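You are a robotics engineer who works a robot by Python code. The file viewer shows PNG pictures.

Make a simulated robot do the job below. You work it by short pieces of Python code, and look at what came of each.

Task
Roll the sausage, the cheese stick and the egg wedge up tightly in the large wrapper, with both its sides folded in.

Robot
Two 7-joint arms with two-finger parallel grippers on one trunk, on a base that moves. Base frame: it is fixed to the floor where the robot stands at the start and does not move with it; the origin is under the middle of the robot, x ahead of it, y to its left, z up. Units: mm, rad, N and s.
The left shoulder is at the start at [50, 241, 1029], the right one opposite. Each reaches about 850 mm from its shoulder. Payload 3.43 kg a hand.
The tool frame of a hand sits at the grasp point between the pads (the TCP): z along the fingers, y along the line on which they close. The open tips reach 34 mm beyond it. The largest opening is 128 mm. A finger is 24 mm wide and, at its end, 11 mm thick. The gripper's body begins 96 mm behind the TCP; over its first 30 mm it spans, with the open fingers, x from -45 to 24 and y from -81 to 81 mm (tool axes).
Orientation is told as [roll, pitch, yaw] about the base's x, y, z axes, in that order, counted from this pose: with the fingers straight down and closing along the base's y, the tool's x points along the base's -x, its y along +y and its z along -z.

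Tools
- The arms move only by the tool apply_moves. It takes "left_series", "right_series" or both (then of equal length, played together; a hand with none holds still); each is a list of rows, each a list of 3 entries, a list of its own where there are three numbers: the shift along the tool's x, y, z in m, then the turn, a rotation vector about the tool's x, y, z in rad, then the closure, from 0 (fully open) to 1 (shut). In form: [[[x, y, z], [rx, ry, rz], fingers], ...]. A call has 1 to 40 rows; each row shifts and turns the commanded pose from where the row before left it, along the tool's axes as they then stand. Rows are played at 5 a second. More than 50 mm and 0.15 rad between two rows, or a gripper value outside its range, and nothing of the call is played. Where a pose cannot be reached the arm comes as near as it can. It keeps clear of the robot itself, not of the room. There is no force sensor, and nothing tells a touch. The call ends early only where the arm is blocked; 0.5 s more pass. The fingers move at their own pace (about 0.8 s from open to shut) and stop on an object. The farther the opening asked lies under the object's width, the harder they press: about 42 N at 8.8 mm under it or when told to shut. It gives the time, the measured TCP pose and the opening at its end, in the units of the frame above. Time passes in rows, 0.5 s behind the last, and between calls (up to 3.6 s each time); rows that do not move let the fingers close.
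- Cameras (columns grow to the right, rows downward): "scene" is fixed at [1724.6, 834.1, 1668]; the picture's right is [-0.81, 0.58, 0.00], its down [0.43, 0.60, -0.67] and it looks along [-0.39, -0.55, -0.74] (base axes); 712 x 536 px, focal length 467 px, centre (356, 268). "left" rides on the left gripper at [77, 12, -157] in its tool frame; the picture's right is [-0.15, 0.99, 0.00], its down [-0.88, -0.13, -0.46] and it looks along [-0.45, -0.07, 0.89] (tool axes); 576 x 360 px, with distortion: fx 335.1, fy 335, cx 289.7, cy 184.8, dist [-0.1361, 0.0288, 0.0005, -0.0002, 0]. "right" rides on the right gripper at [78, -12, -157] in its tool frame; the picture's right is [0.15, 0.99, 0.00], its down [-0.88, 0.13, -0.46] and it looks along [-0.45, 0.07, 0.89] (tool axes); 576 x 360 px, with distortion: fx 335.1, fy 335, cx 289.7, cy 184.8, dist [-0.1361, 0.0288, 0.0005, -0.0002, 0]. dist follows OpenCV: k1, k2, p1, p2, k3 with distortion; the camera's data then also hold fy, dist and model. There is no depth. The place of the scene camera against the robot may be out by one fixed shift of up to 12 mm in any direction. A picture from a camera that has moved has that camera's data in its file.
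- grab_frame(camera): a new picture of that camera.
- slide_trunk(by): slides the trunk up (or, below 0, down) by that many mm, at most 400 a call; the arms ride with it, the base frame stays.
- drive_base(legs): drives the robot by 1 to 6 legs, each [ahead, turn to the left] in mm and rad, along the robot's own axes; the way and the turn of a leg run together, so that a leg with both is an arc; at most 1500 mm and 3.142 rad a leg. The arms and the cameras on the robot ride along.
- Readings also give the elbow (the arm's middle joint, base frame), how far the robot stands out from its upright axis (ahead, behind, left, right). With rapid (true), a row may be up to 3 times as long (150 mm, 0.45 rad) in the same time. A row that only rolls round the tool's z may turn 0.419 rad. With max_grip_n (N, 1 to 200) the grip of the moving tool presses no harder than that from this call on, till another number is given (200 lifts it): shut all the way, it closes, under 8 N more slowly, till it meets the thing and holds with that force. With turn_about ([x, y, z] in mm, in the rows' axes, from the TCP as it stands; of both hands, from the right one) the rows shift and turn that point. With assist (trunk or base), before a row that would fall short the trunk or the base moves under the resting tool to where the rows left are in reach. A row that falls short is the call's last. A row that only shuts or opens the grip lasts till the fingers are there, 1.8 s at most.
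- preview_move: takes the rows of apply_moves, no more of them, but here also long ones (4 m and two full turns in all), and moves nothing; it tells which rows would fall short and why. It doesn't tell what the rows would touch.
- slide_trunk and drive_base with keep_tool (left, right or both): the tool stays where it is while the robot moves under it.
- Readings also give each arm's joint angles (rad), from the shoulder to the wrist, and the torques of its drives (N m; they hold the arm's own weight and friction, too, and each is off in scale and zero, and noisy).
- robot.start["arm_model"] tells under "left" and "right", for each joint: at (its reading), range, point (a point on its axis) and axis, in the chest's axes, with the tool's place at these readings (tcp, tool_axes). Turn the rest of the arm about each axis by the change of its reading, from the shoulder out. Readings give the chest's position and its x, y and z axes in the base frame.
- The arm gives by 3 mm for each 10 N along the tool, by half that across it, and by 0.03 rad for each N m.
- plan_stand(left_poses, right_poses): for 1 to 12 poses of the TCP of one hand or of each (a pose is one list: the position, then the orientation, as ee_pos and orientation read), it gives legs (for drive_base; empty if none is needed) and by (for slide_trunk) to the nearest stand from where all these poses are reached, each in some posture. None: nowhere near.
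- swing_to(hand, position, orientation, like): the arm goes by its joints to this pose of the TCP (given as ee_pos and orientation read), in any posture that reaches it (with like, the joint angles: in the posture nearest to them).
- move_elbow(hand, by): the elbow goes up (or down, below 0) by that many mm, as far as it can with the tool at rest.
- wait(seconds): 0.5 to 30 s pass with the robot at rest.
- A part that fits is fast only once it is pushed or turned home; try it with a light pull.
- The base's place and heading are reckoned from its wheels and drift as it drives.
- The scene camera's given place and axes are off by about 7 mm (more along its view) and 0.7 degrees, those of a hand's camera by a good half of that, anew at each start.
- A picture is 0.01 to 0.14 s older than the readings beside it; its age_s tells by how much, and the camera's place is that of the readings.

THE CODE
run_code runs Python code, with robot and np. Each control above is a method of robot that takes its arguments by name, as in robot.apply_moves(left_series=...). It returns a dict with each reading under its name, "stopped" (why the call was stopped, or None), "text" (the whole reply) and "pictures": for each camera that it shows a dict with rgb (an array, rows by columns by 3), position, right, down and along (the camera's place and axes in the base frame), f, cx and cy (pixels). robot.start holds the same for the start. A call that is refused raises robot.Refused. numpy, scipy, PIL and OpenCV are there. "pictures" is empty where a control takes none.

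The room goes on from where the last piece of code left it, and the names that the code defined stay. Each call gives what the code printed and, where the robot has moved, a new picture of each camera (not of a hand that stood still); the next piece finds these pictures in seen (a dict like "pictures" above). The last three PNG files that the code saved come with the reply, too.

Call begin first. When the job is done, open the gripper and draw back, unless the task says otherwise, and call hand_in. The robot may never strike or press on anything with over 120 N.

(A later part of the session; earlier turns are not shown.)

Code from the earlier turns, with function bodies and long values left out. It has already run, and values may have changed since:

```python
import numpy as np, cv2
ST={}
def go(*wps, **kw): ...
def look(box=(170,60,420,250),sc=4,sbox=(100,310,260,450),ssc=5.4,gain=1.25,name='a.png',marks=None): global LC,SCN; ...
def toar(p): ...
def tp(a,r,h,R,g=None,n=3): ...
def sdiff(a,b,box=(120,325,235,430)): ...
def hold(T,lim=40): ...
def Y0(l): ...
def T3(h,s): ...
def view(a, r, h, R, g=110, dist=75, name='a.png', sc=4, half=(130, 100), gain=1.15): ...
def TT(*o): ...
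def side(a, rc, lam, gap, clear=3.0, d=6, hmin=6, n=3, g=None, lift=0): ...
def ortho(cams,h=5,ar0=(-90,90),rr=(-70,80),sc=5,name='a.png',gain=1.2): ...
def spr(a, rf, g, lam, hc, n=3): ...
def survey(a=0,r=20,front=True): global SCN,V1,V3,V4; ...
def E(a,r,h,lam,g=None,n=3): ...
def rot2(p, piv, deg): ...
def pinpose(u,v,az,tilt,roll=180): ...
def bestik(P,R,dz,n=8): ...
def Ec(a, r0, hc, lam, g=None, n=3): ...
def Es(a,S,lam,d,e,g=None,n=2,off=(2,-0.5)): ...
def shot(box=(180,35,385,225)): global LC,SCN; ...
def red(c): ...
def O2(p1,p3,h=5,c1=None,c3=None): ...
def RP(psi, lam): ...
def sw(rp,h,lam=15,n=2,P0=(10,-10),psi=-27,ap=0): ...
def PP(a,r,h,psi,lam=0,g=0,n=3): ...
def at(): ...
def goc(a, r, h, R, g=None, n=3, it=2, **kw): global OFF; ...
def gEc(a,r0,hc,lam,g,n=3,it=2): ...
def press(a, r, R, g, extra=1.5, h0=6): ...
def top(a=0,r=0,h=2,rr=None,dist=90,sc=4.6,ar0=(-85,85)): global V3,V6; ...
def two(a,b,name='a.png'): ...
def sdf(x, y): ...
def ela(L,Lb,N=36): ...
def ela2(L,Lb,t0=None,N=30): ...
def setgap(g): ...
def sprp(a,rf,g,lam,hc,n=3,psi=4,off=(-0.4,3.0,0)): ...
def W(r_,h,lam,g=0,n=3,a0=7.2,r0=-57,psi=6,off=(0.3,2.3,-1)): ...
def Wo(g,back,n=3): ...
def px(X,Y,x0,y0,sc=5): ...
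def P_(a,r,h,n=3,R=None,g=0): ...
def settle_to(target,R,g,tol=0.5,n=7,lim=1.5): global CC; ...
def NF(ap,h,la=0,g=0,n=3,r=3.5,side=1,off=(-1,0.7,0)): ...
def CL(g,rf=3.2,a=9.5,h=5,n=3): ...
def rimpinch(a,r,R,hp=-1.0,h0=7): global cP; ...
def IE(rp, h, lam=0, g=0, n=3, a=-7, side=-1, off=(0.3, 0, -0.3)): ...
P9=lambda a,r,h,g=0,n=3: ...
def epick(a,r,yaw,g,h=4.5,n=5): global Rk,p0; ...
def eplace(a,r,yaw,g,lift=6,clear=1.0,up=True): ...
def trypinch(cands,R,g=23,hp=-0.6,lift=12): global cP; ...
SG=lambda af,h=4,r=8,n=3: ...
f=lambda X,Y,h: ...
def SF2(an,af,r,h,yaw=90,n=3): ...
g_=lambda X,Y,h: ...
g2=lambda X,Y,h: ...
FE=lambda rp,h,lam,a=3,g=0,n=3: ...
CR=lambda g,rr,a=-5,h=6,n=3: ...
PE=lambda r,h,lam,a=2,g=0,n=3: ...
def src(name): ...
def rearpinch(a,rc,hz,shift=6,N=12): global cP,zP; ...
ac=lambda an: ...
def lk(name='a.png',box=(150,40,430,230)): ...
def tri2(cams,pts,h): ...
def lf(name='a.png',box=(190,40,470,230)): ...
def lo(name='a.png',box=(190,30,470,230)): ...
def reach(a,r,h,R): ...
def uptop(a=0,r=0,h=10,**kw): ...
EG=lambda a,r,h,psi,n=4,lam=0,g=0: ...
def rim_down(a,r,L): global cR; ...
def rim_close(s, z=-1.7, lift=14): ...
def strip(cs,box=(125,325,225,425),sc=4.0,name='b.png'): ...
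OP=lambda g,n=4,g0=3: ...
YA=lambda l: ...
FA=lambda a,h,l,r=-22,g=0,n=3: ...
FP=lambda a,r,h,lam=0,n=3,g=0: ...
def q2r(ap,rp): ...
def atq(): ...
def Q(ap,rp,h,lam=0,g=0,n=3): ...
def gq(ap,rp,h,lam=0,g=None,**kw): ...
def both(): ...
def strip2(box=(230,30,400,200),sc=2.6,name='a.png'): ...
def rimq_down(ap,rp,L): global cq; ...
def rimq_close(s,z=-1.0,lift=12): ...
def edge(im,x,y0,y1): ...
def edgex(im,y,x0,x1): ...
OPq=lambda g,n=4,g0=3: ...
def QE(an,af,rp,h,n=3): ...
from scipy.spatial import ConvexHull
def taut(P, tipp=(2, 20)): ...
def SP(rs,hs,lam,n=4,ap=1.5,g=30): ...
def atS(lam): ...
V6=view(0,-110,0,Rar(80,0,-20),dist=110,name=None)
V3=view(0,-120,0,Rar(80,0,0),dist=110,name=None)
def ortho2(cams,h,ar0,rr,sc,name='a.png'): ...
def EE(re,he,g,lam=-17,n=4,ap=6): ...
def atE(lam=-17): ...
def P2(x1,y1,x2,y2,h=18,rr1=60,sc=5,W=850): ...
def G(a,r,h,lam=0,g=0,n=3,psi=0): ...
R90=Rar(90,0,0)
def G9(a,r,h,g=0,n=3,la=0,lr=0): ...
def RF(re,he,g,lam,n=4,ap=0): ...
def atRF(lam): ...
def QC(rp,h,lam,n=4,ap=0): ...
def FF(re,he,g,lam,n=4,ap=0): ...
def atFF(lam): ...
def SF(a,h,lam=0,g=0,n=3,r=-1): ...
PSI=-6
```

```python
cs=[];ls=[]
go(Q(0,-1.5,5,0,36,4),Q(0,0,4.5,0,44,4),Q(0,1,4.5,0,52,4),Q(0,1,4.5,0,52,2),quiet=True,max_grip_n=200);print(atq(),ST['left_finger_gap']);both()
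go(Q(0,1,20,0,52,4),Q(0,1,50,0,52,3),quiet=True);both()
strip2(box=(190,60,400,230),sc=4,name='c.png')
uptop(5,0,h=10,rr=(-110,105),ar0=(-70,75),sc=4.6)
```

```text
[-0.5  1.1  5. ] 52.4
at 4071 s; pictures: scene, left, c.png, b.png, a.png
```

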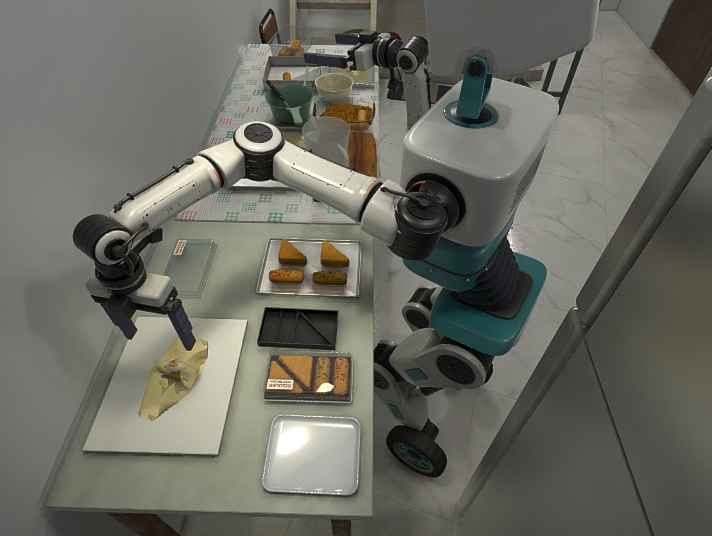

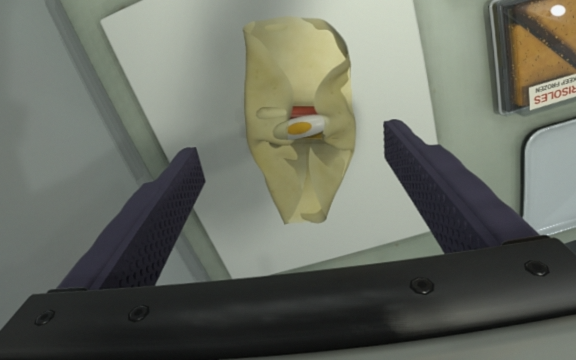

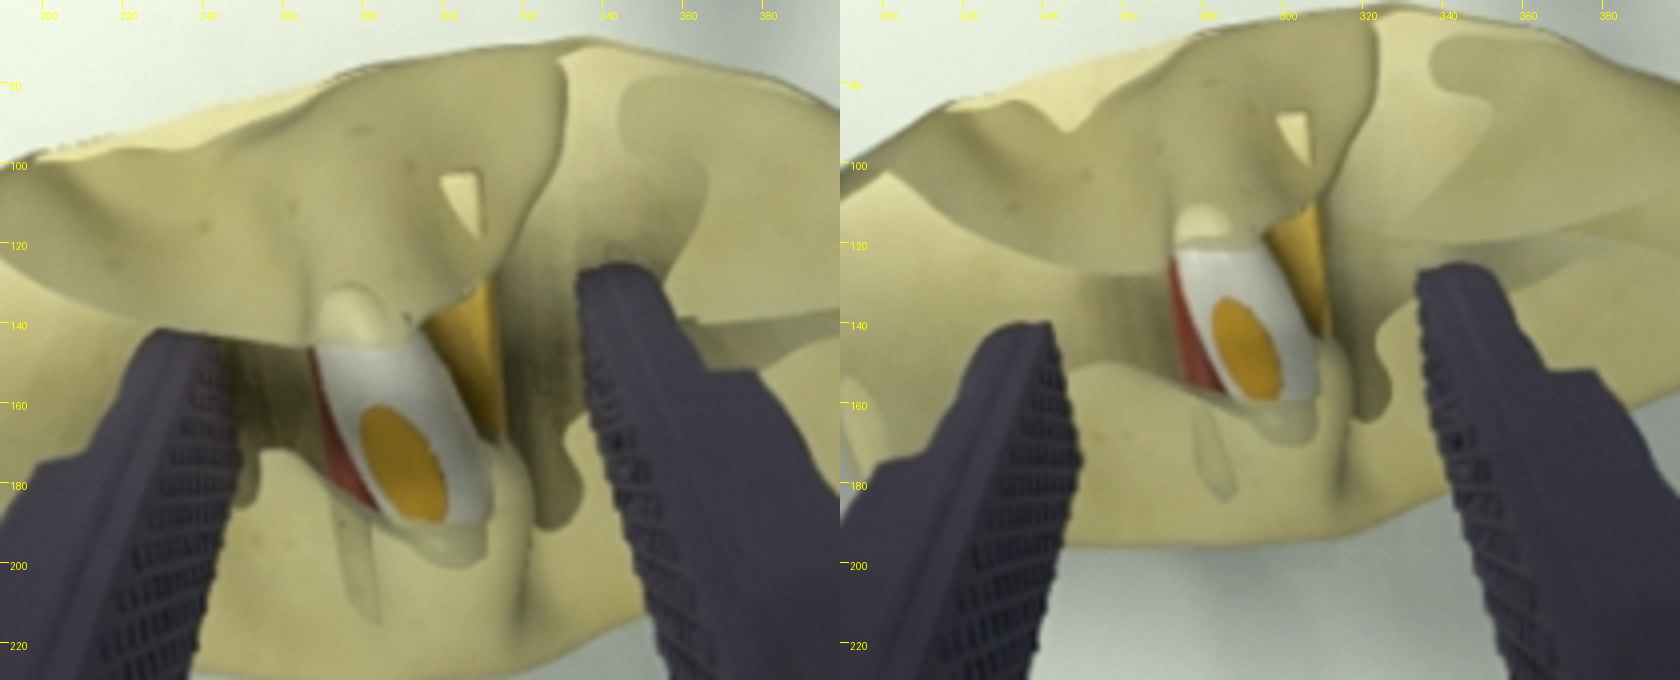

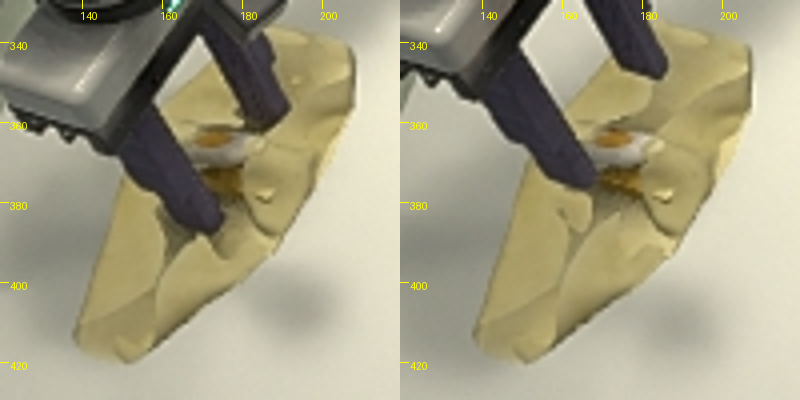

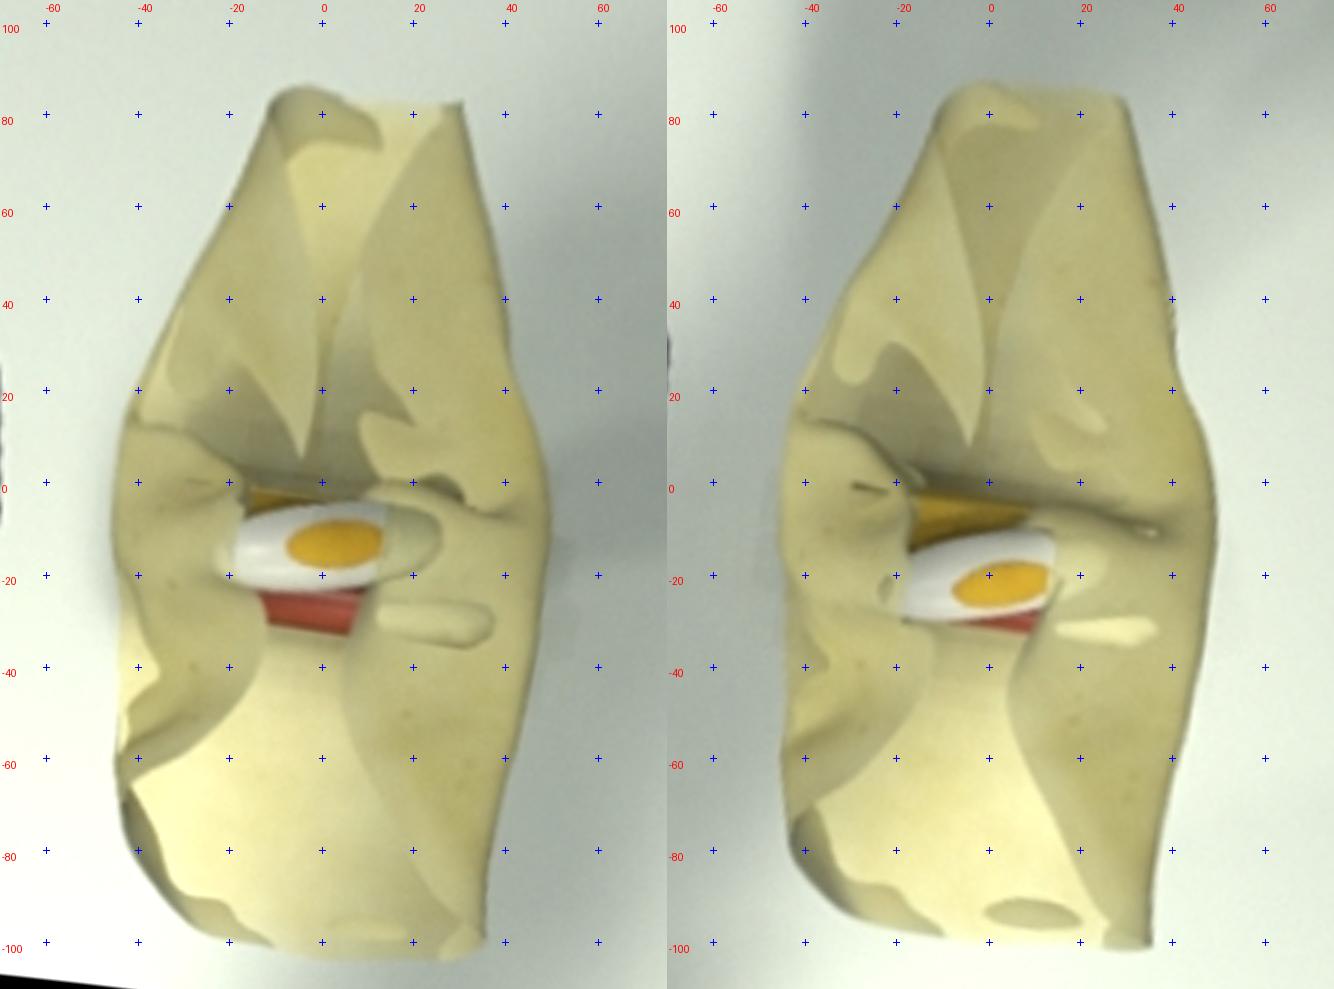

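```python
O=np.array([-2.,0.]);PSI=-3
go(tp(-2,-24,75,R90,70,4),quiet=True)
go(tp(-2,-24,55,RP(PSI,1),66,5),quiet=True,astep=0.14);print(ST['left_elbow'])
setgap(66)
l=np.radians(1)
gq(0,-67+44,30,1,66,n=3,it=2)
gq(0,-67+44,12,1,66,n=3,it=2)
cs=[];ls=[]
go(FF(-67,3,66,1,3),FF(-67,-1.2,66,1,3),quiet=True);print(atFF(1));both()
go(FF(-67,-1.2,76,1,6),FF(-67,-1.2,76,1,2),quiet=True);print(atFF(1));both()
go(FF(-67,-1.2,86,0.8,6),FF(-67,-1.2,86,0.8,2),quiet=True);print(atFF(0.8));both()
strip2(box=(180,50,480,250),sc=2)
```

```text
[1446.8, 148.5, 1160.8]
gap set 65.9
at [ -2.2 -22.1  29.6] off [1.9 4.4 4. ] gap 65.9
 q [  1.  -22.1  29.6]
at [ -2.8 -23.4  12.6] off [2.3 4.  4.6] gap 65.9
 q [  0.4 -23.4  12.6]
[ -0.4 -68.1  -0.2  65.9   8.7   1.2]
[ -0.9 -68.   -0.9  75.2  18.2   0.6]
[ -0.4 -68.5  -0.4  88.7  31.1   1. ]
at 4088 s; pictures: scene, left, a.png, b.png
```

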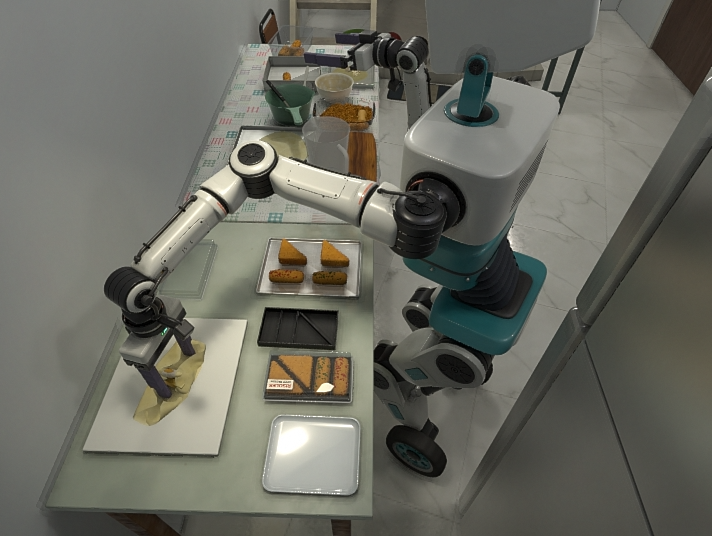

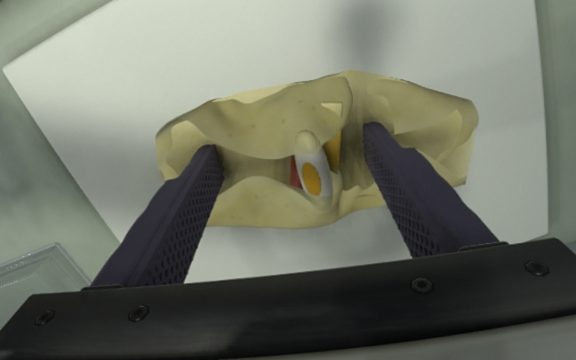

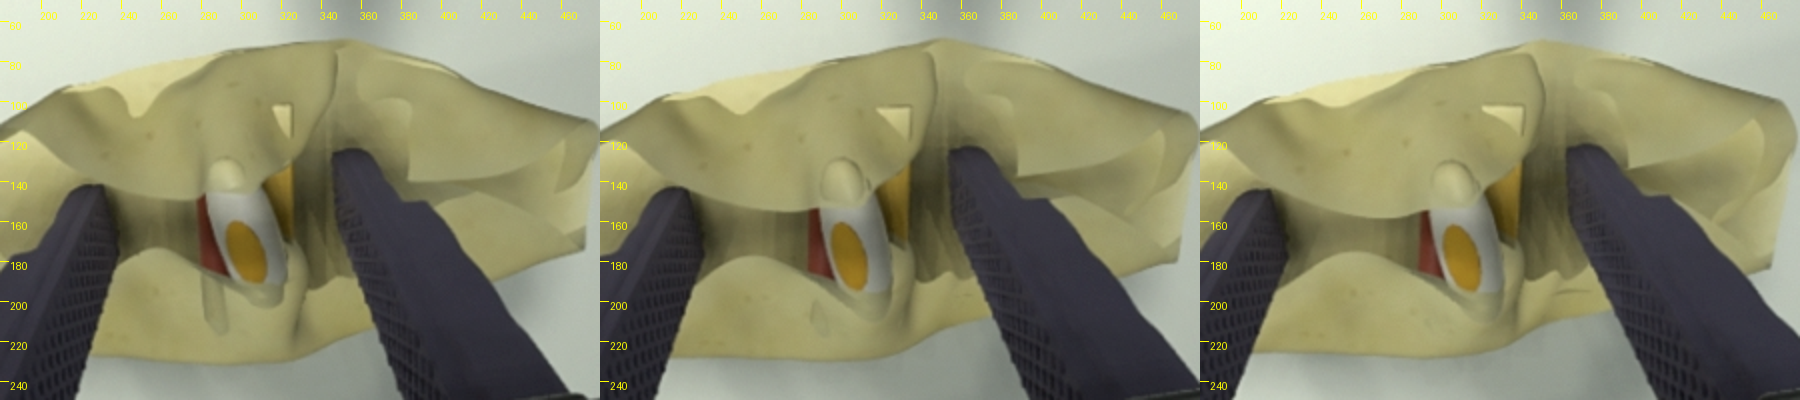

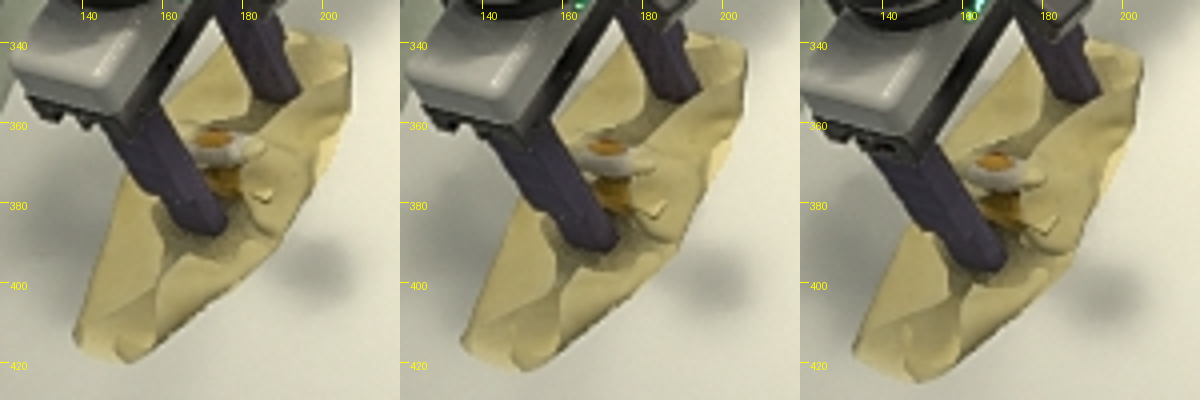

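```python
go(FF(-68,3,88,0.8,3),FF(-68,20,88,0.8,3),FF(-68,50,88,0.8,3),quiet=True)
uptop(5,5,h=10,rr=(-105,115),ar0=(-70,75),sc=4.5)
```

```text
at 4097 s; pictures: scene, left, a.png
```

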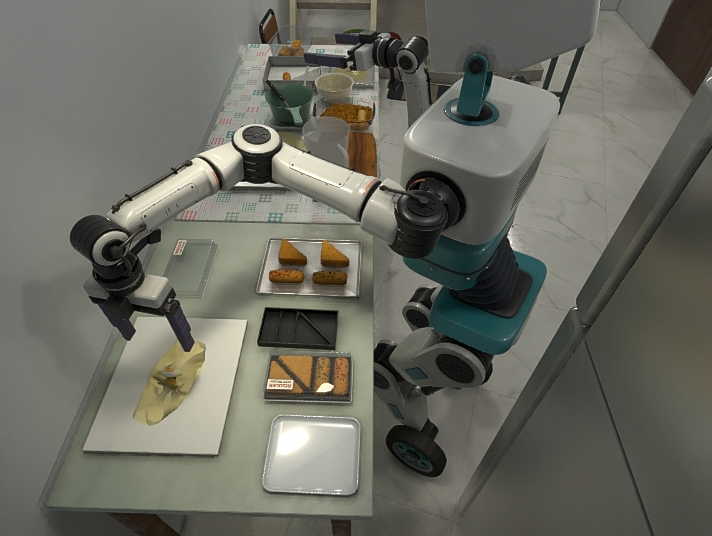

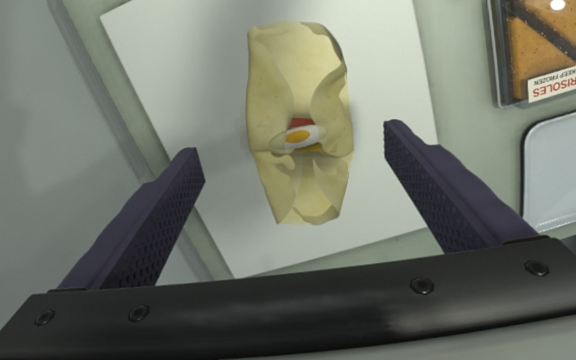

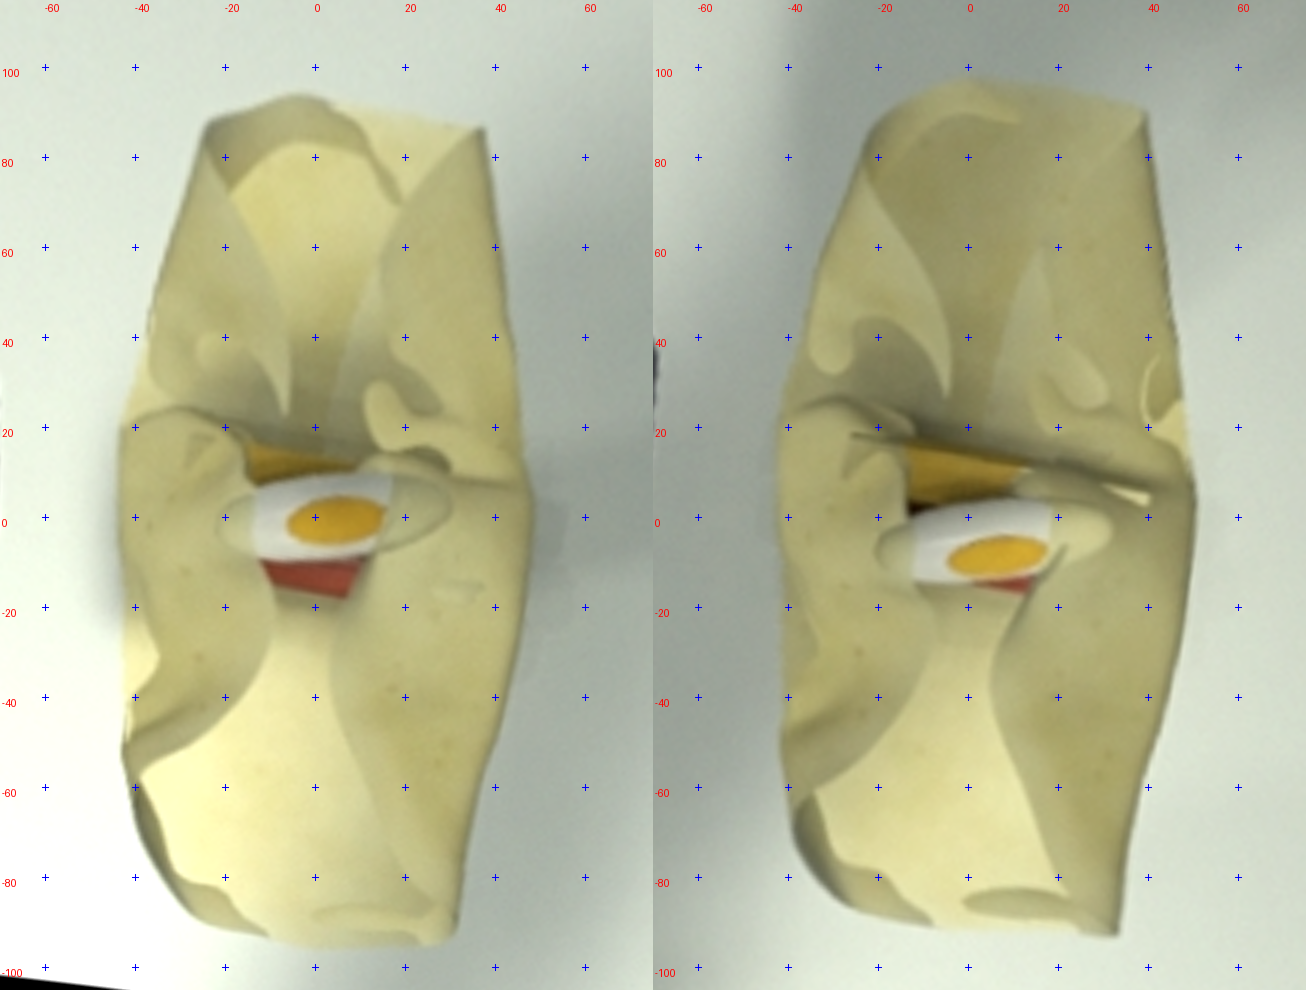

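```python
O=np.array([-22.,0.]);PSI=0
go(tp(-22,44,75,R90,20,4),quiet=True)
go(tp(-22,44,50,RP(PSI,-6),13,5),quiet=True,astep=0.14);print(ST['left_elbow'])
setgap(12)
l=np.radians(-6)
gq(0,60-17*np.cos(l),28-17*np.sin(l),-6,12,n=3,it=2)
gq(0,60-17*np.cos(l),13-17*np.sin(l),-6,12,n=3,it=2)
cs=[];ls=[]
go(RF(60,4,12,-6,3),RF(60,-0.7,12,-6,3),quiet=True);print(atRF(-6),atE(-6));both()
go(RF(60,-0.7,21,-6,6),RF(60,-0.7,21,-6,2),quiet=True);print(atRF(-6),atE(-6));both()
go(RF(60,-0.7,28,-5,6),RF(60,-0.7,28,-5,2),quiet=True);print(atRF(-5),atE(-5));both()
strip2(box=(140,80,400,290),sc=2.3)
```

```text
[1516.3, 196.7, 1158.2]
gap set 12.5
at [-21.3  44.   32.3] off [2.1 2.5 4.8] gap 12.5
 q [ 0.7 44.  32.3]
at [-22.   44.8  16. ] off [1.3 2.3 5. ] gap 12.5
 q [ 0.  44.8 16. ]
[ 0.1 59.4  1.2 12.3] [ 0.1 36.2  3.6 12.3]
[ 1.2 59.8  1.8 20.9] [ 1.2 28.1  5.1 20.9]
[ 0.4 60.   1.  26.9] [ 0.4 22.2  4.3 26.9]
at 4112 s; pictures: scene, left, a.png, b.png
```

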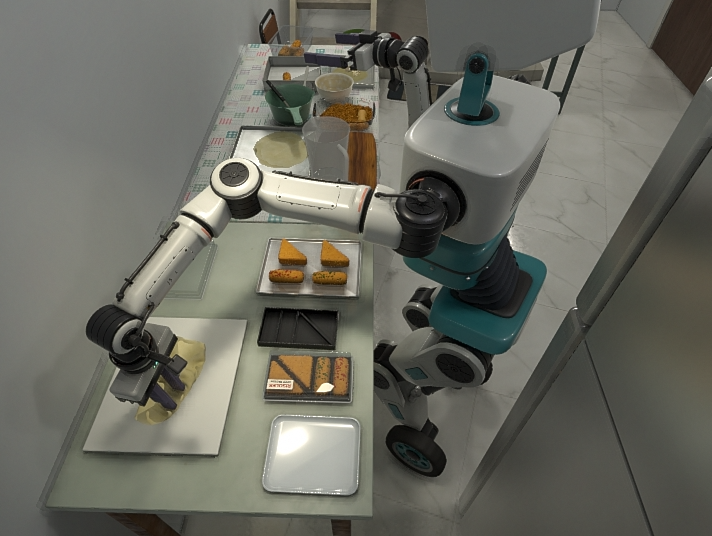

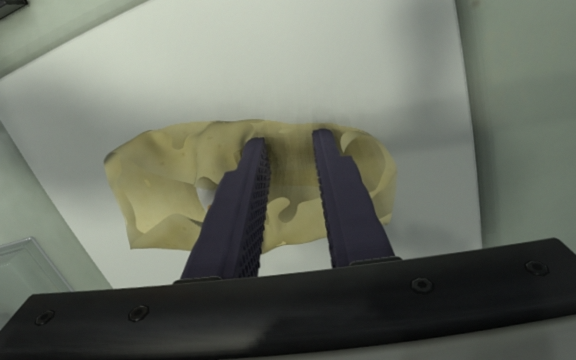

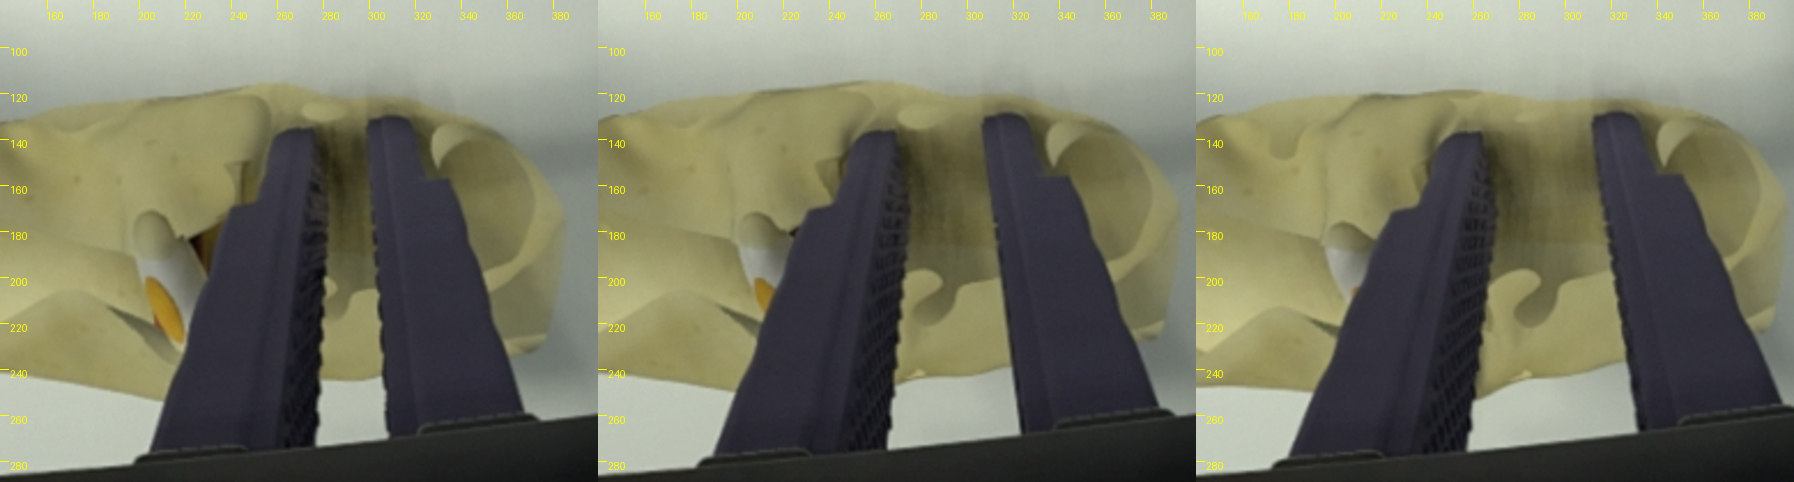

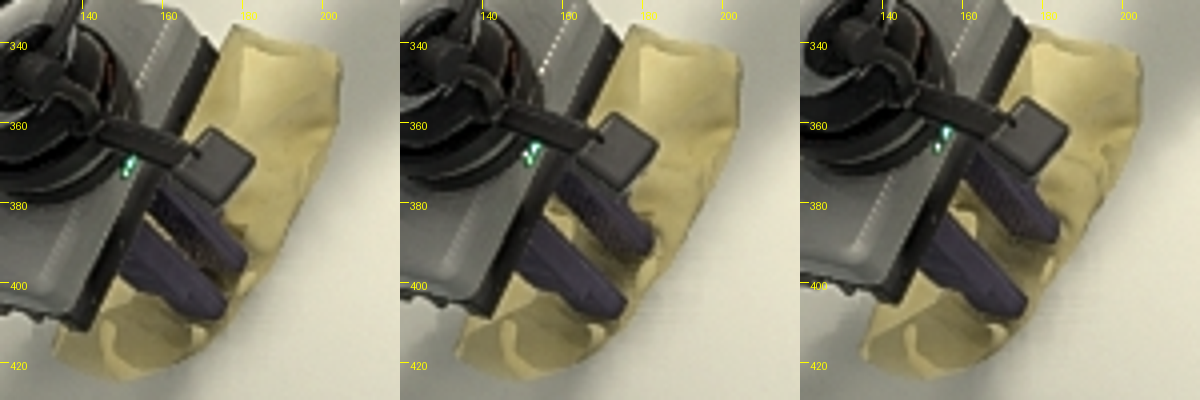

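```python
go(RF(60,-0.7,31.5,-5,5),RF(60,-0.7,31.5,-5,2),quiet=True);print(atRF(-5),atE(-5))
go(RF(60,3,31.5,-5,2),RF(64,6,31.5,-5,2),RF(68,45,31.5,-5,4),quiet=True)
uptop(5,5,h=10,rr=(-105,115),ar0=(-70,75),sc=4.5)
```

```text
[-0.6 60.2  0.9 30.4] [-0.6 19.   4.5 30.4]
at 4122 s; pictures: scene, left, a.png
```

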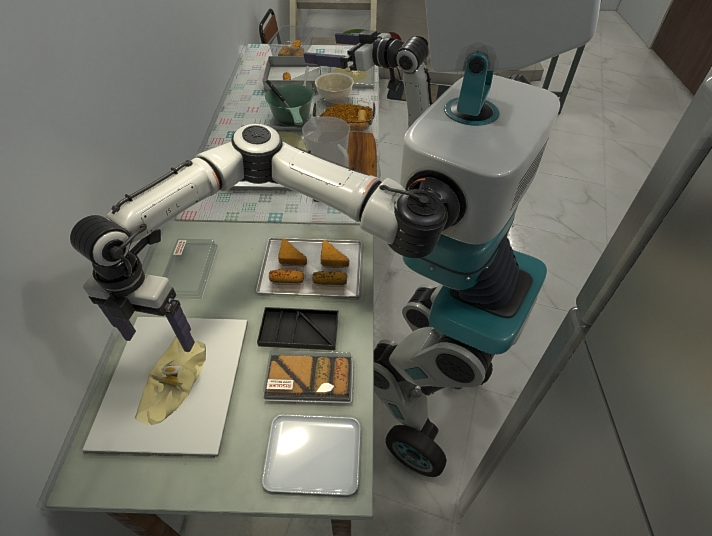

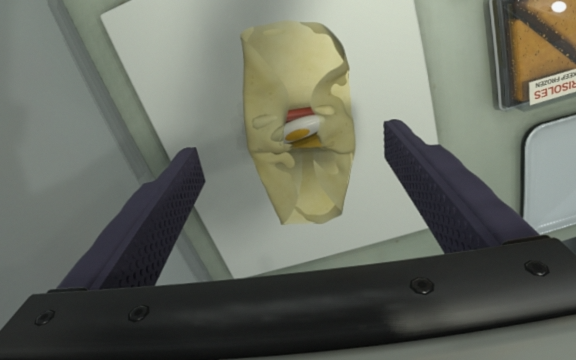

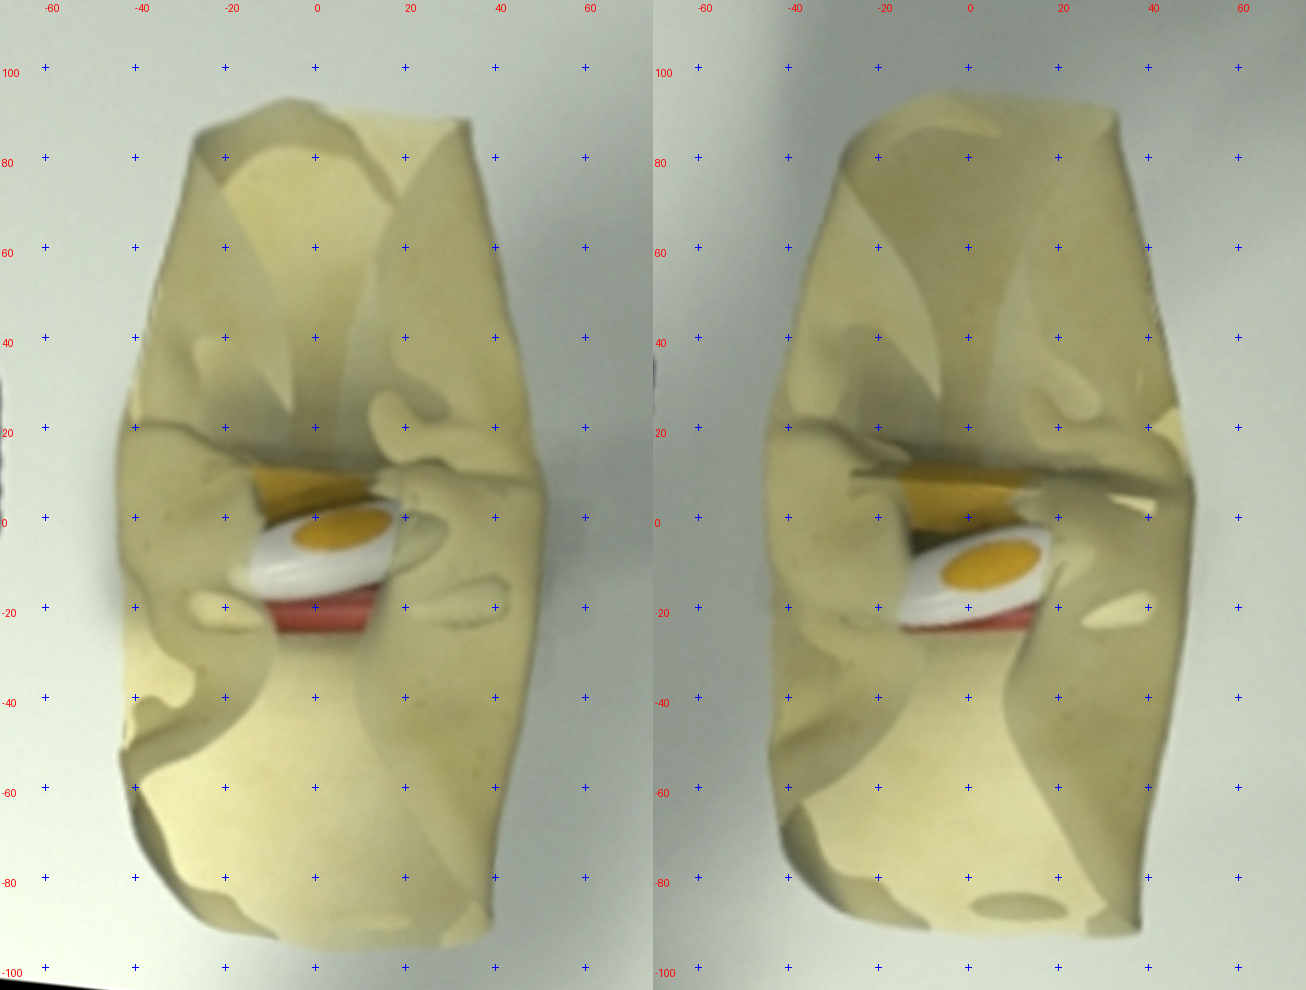

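```python
O=np.array([0.,-17.5]);PSI=0
def taut2(P):
    t=np.linspace(0,2*np.pi,72,endpoint=False)
    pts=np.vstack([np.c_[8.7*np.cos(t),9.2+8.7*np.sin(t)],np.c_[9+9.5*np.cos(t),21+6*np.sin(t)],[[27.8,14]],[[27.8,0.6]],[P]])
    v=list(ConvexHull(pts).vertices)[::-1];s=v.index(54);L=0;i=s
    while v[i%len(v)]!=len(pts)-1:
        L+=np.linalg.norm(pts[v[(i+1)%len(v)]]-pts[v[i%len(v)]]);i+=1
    return L
arc=[(-69,18),(-62,35),(-51,49),(-36,60),(-18,66),(0,66),(14,60),(25,50),(32,37),(35,25),(35,17)]
print([round(taut2(p),1) for p in arc])
ortho([V3,V6],h=1,ar0=(-50,50),rr=(-110,-70),sc=8,name='c.png')
go(tp(-3,-90,75,R90,24,4),quiet=True)
go(tp(-3,-92,50,RP(PSI,3),24,5),quiet=True,astep=0.14)
rimq_down(-3,-77.5+3.5,3)
look(box=(220,70,370,210),sc=5,sbox=(140,300,240,390),ssc=7)
print(ST['left_elbow'])
```

```text
[np.float64(71.2), np.float64(71.1), np.float64(71.0), np.float64(71.2), np.float64(71.2), np.float64(71.1), np.float64(69.4), np.float64(67.1), np.float64(65.5), np.float64(66.6), np.float64(68.6)]
gap set 23.2
at [ -3.2 -91.6  17.4] off [1.1 2.2 4.4] gap 23.2
 q [ -3.2 -74.1  17.4]
at [ -2.6 -91.3   6.6] off [1.5 2.4 4. ] gap 23.2
 q [ -2.6 -73.8   6.6]
[1381.3, 122.2, 1120.1]
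at 4131 s; pictures: scene, left, c.png, a.png
```

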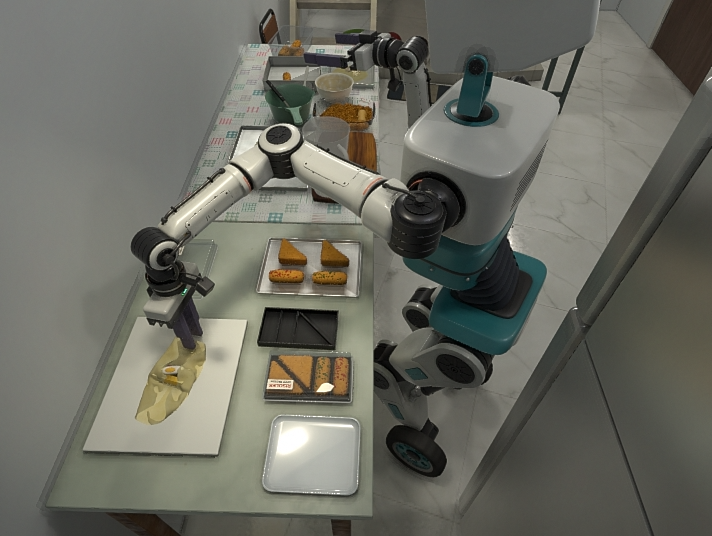

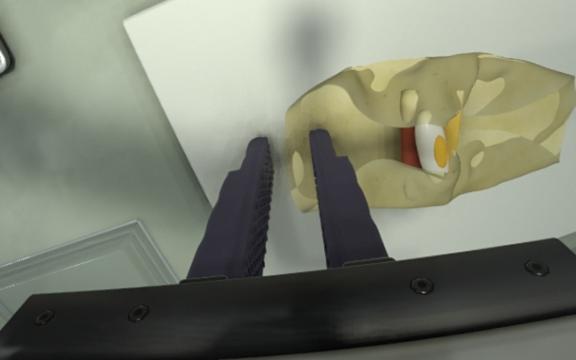

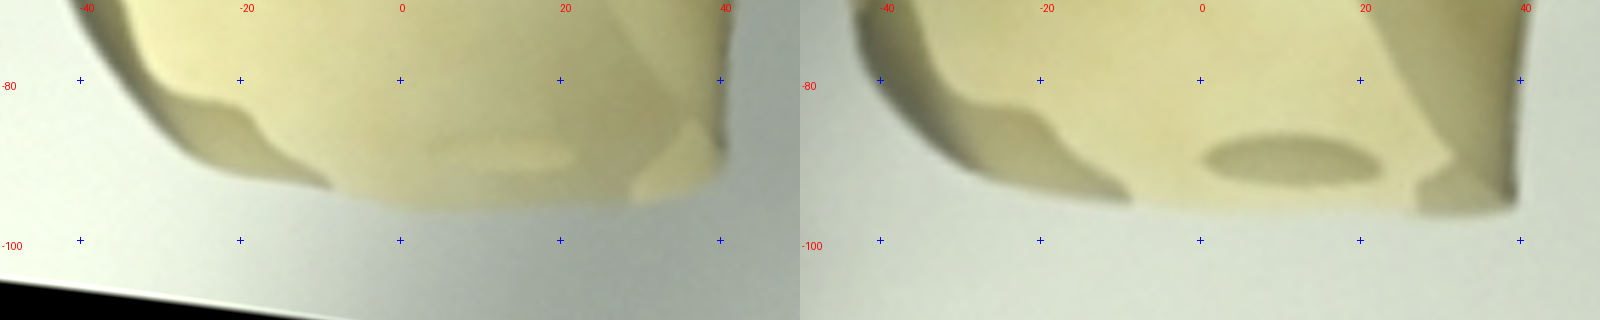

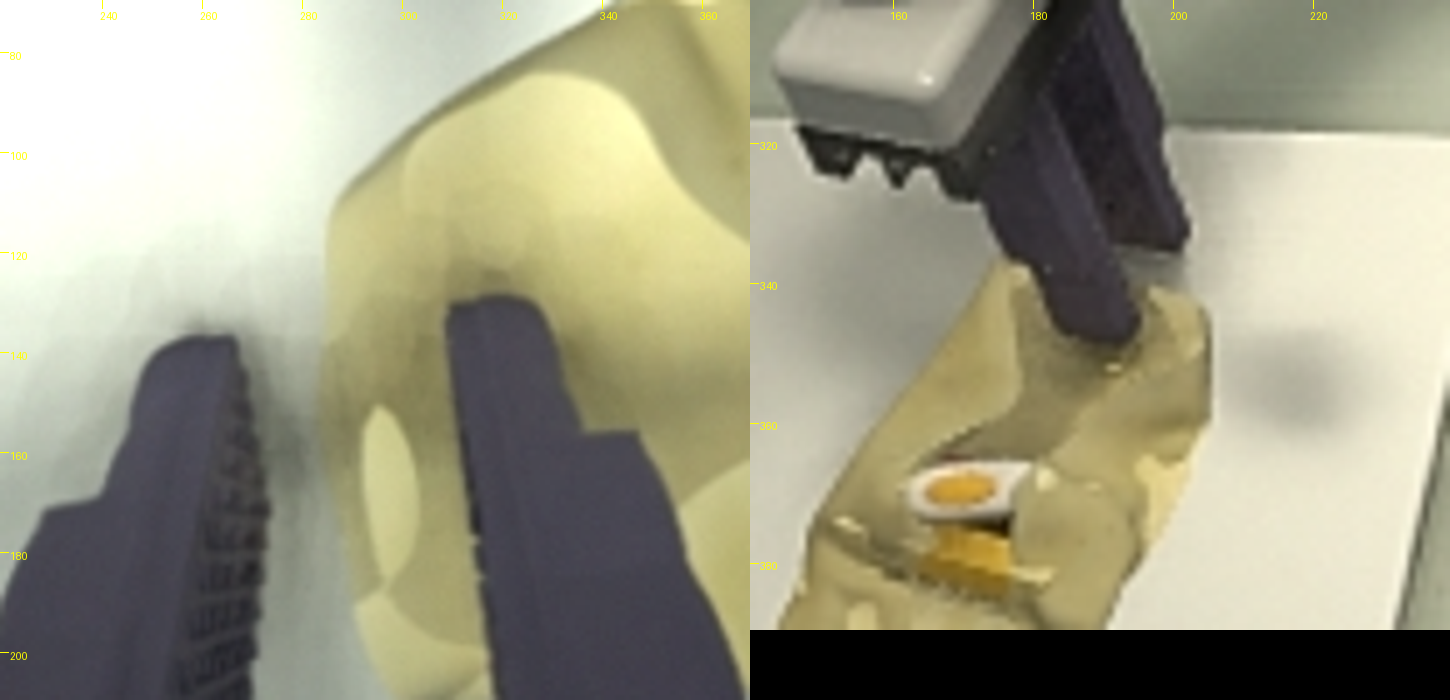

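```python
rimq_close(1,z=-2)
cs=[];ls=[];both()
if ST['left_finger_gap']>1.2:
    go(Q(-3,-66,22,-2),Q(-3,-61,35,-5),Q(-3,-51,49,-8),Q(-2,-36,60,-12),quiet=True,max_grip_n=15);print(atq(),ST['left_finger_gap']);both()
    go(Q(-2,-18,66,-15),Q(-1,0,66,-18),Q(0,14,61,-20),quiet=True);print(atq(),ST['left_finger_gap']);both()
strip2(box=(200,40,420,250),sc=2.6)
```

```text
down [ -3.5 -73.3   0.4]
shut [ -4.2 -64.6   0.5] 2.3
up [ -3.8 -63.   12.2] 2.2
[ -0.6 -34.5  59.8] 2.2
[ 0.6 14.  61.4] 2.2
at 4149 s; pictures: scene, left, a.png, b.png
```

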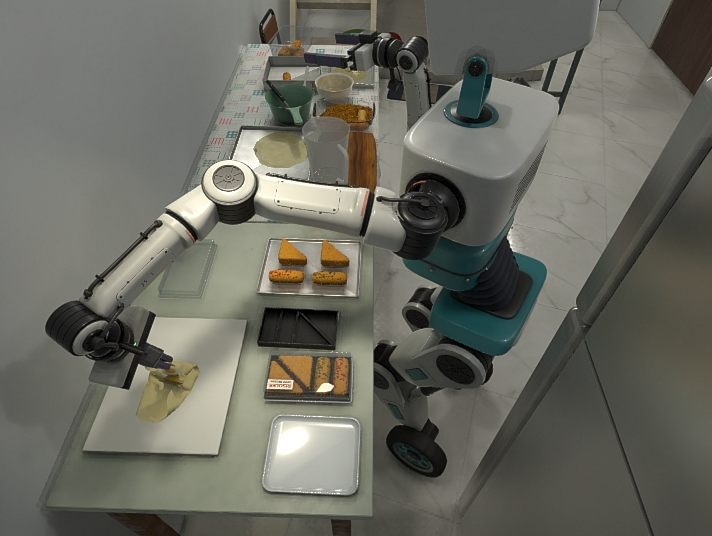

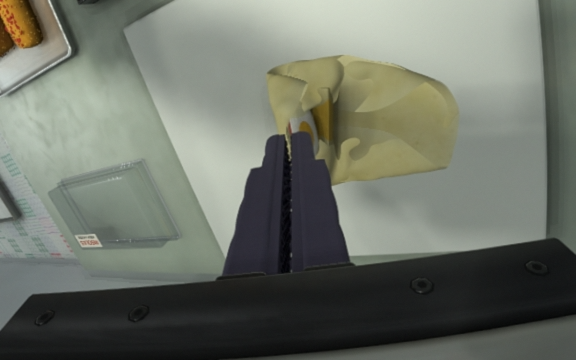

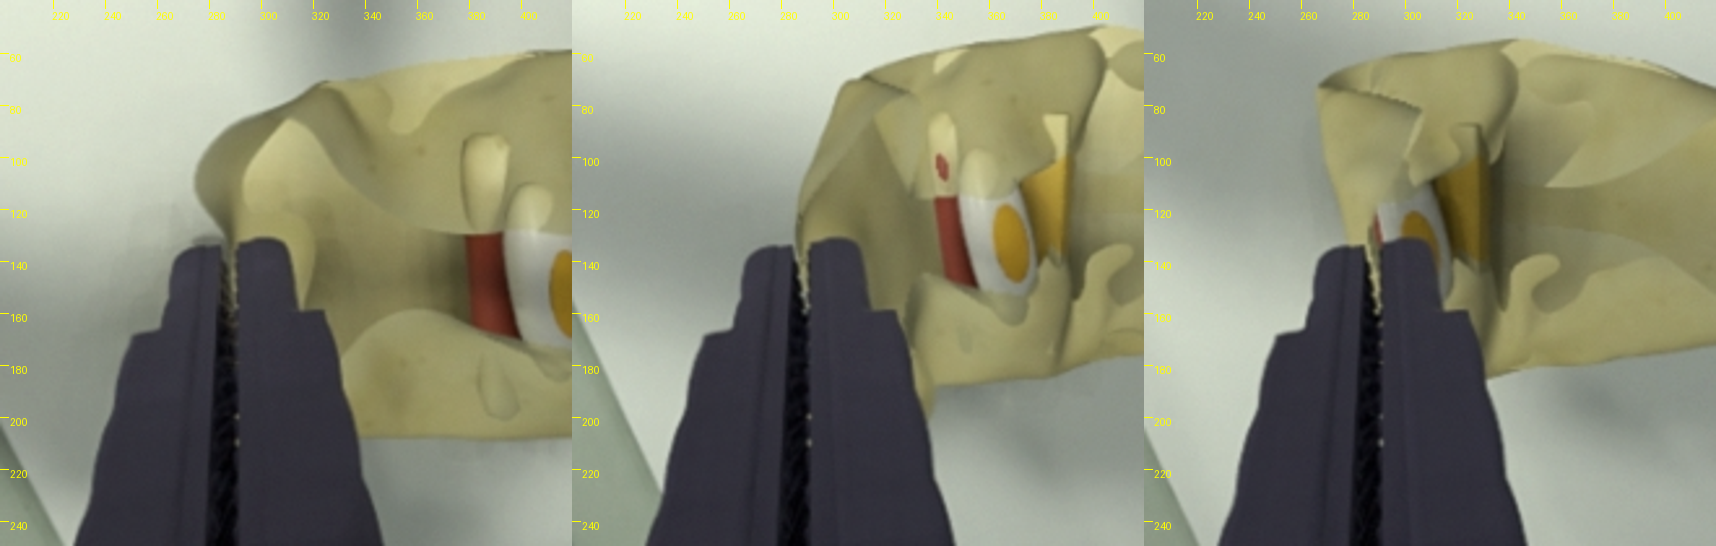

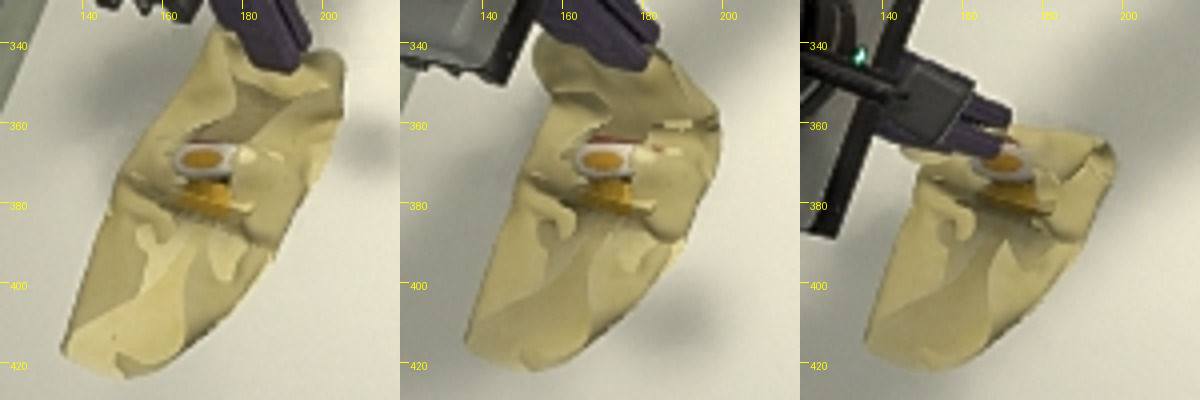

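```python
cs=[];ls=[]
go(Q(0,26,50,-22),Q(0,33,38,-24),quiet=True);print(atq(),ST['left_finger_gap']);both()
go(Q(0,36,27,-25),quiet=True);print(atq(),ST['left_finger_gap']);both()
go(Q(0,37,19,-25),quiet=True);print(atq(),ST['left_finger_gap']);both()
strip2(box=(180,40,400,250),sc=2.6)
print(ST['left_elbow'])
```

```text
[-1.4 33.  37.9] 2.2
[-0.1 36.3 27. ] 2.2
[ 0.1 35.2 19. ] 2.2
[1569.3, 254.8, 1125.2]
at 4154 s; pictures: scene, left, a.png, b.png
```

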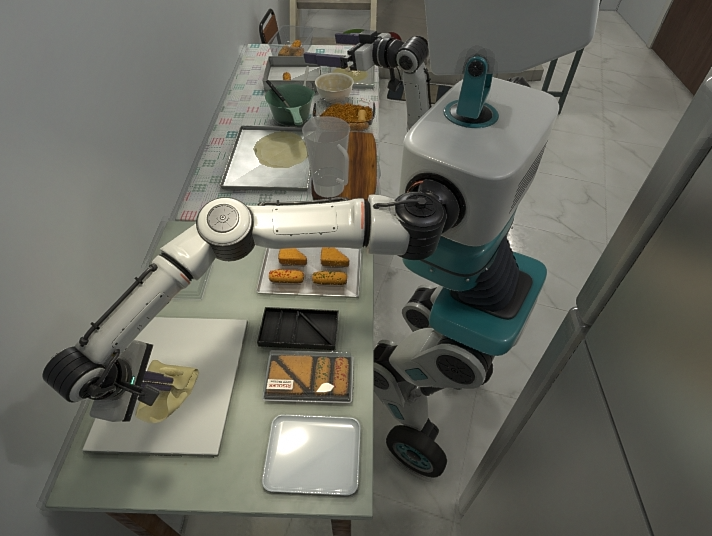

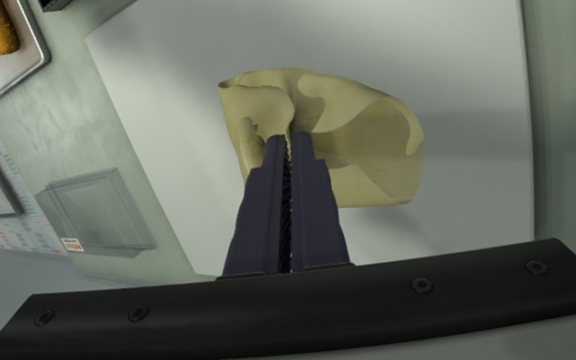

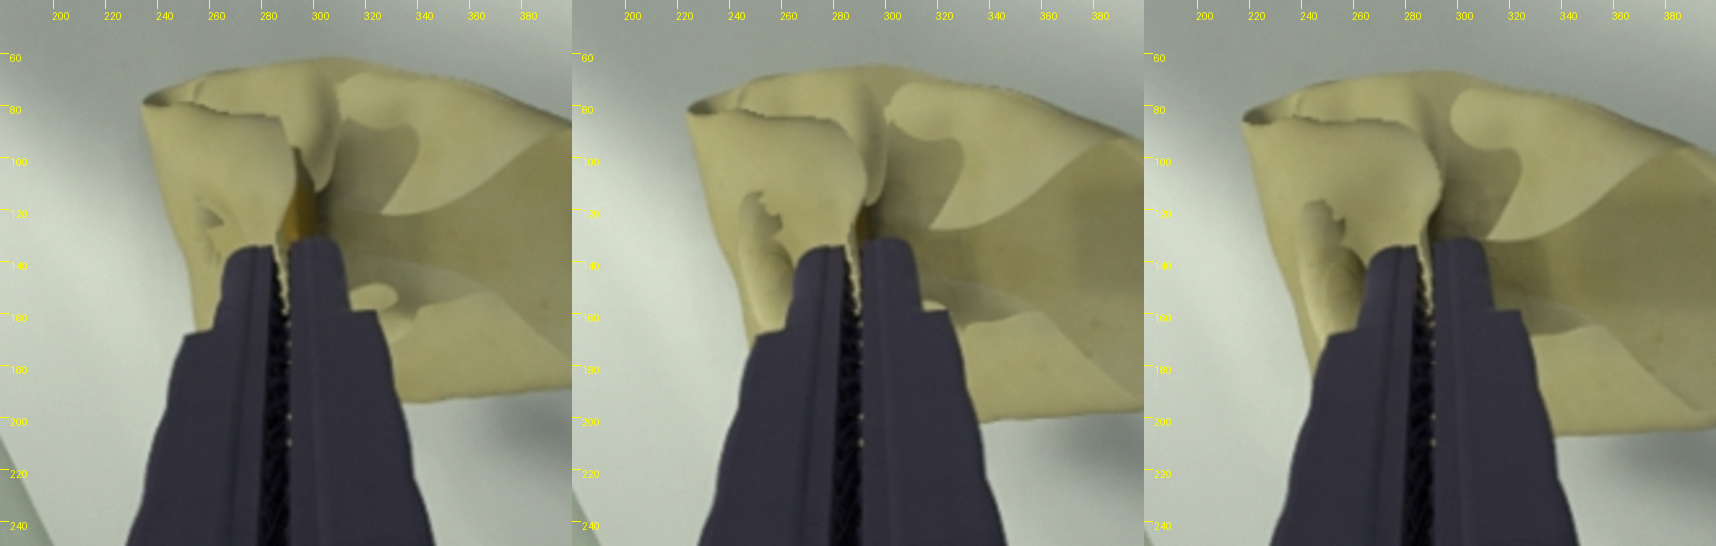

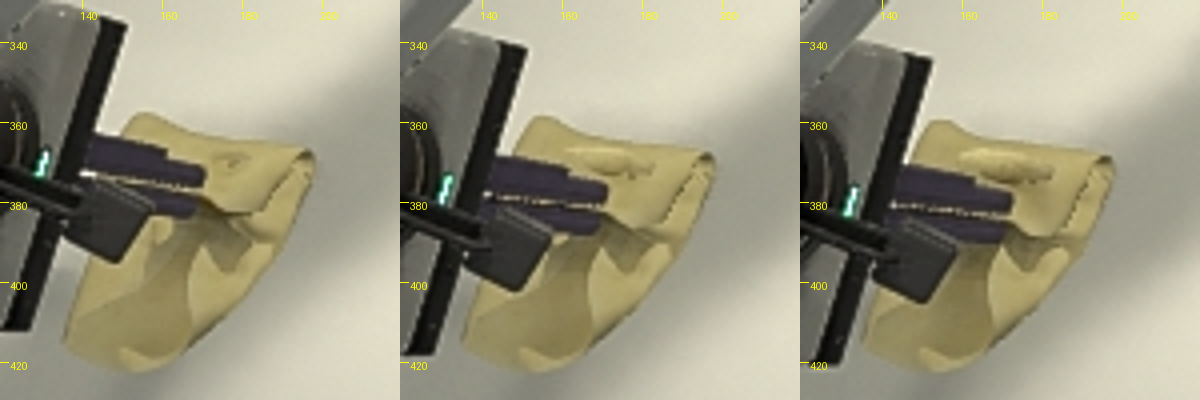

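```python
cs=[];ls=[]
go(Q(0,40,15,-25),quiet=True);print(atq(),ST['left_finger_gap']);both()
go(Q(0,42,12,-22),quiet=True);print(atq(),ST['left_finger_gap']);both()
strip2(box=(180,40,400,250),sc=3.6)
```

```text
[ 1.6 40.  14.2] 2.2
[-0.7 41.1 12.4] 2.2
at 4156 s; pictures: scene, left, a.png, b.png
```

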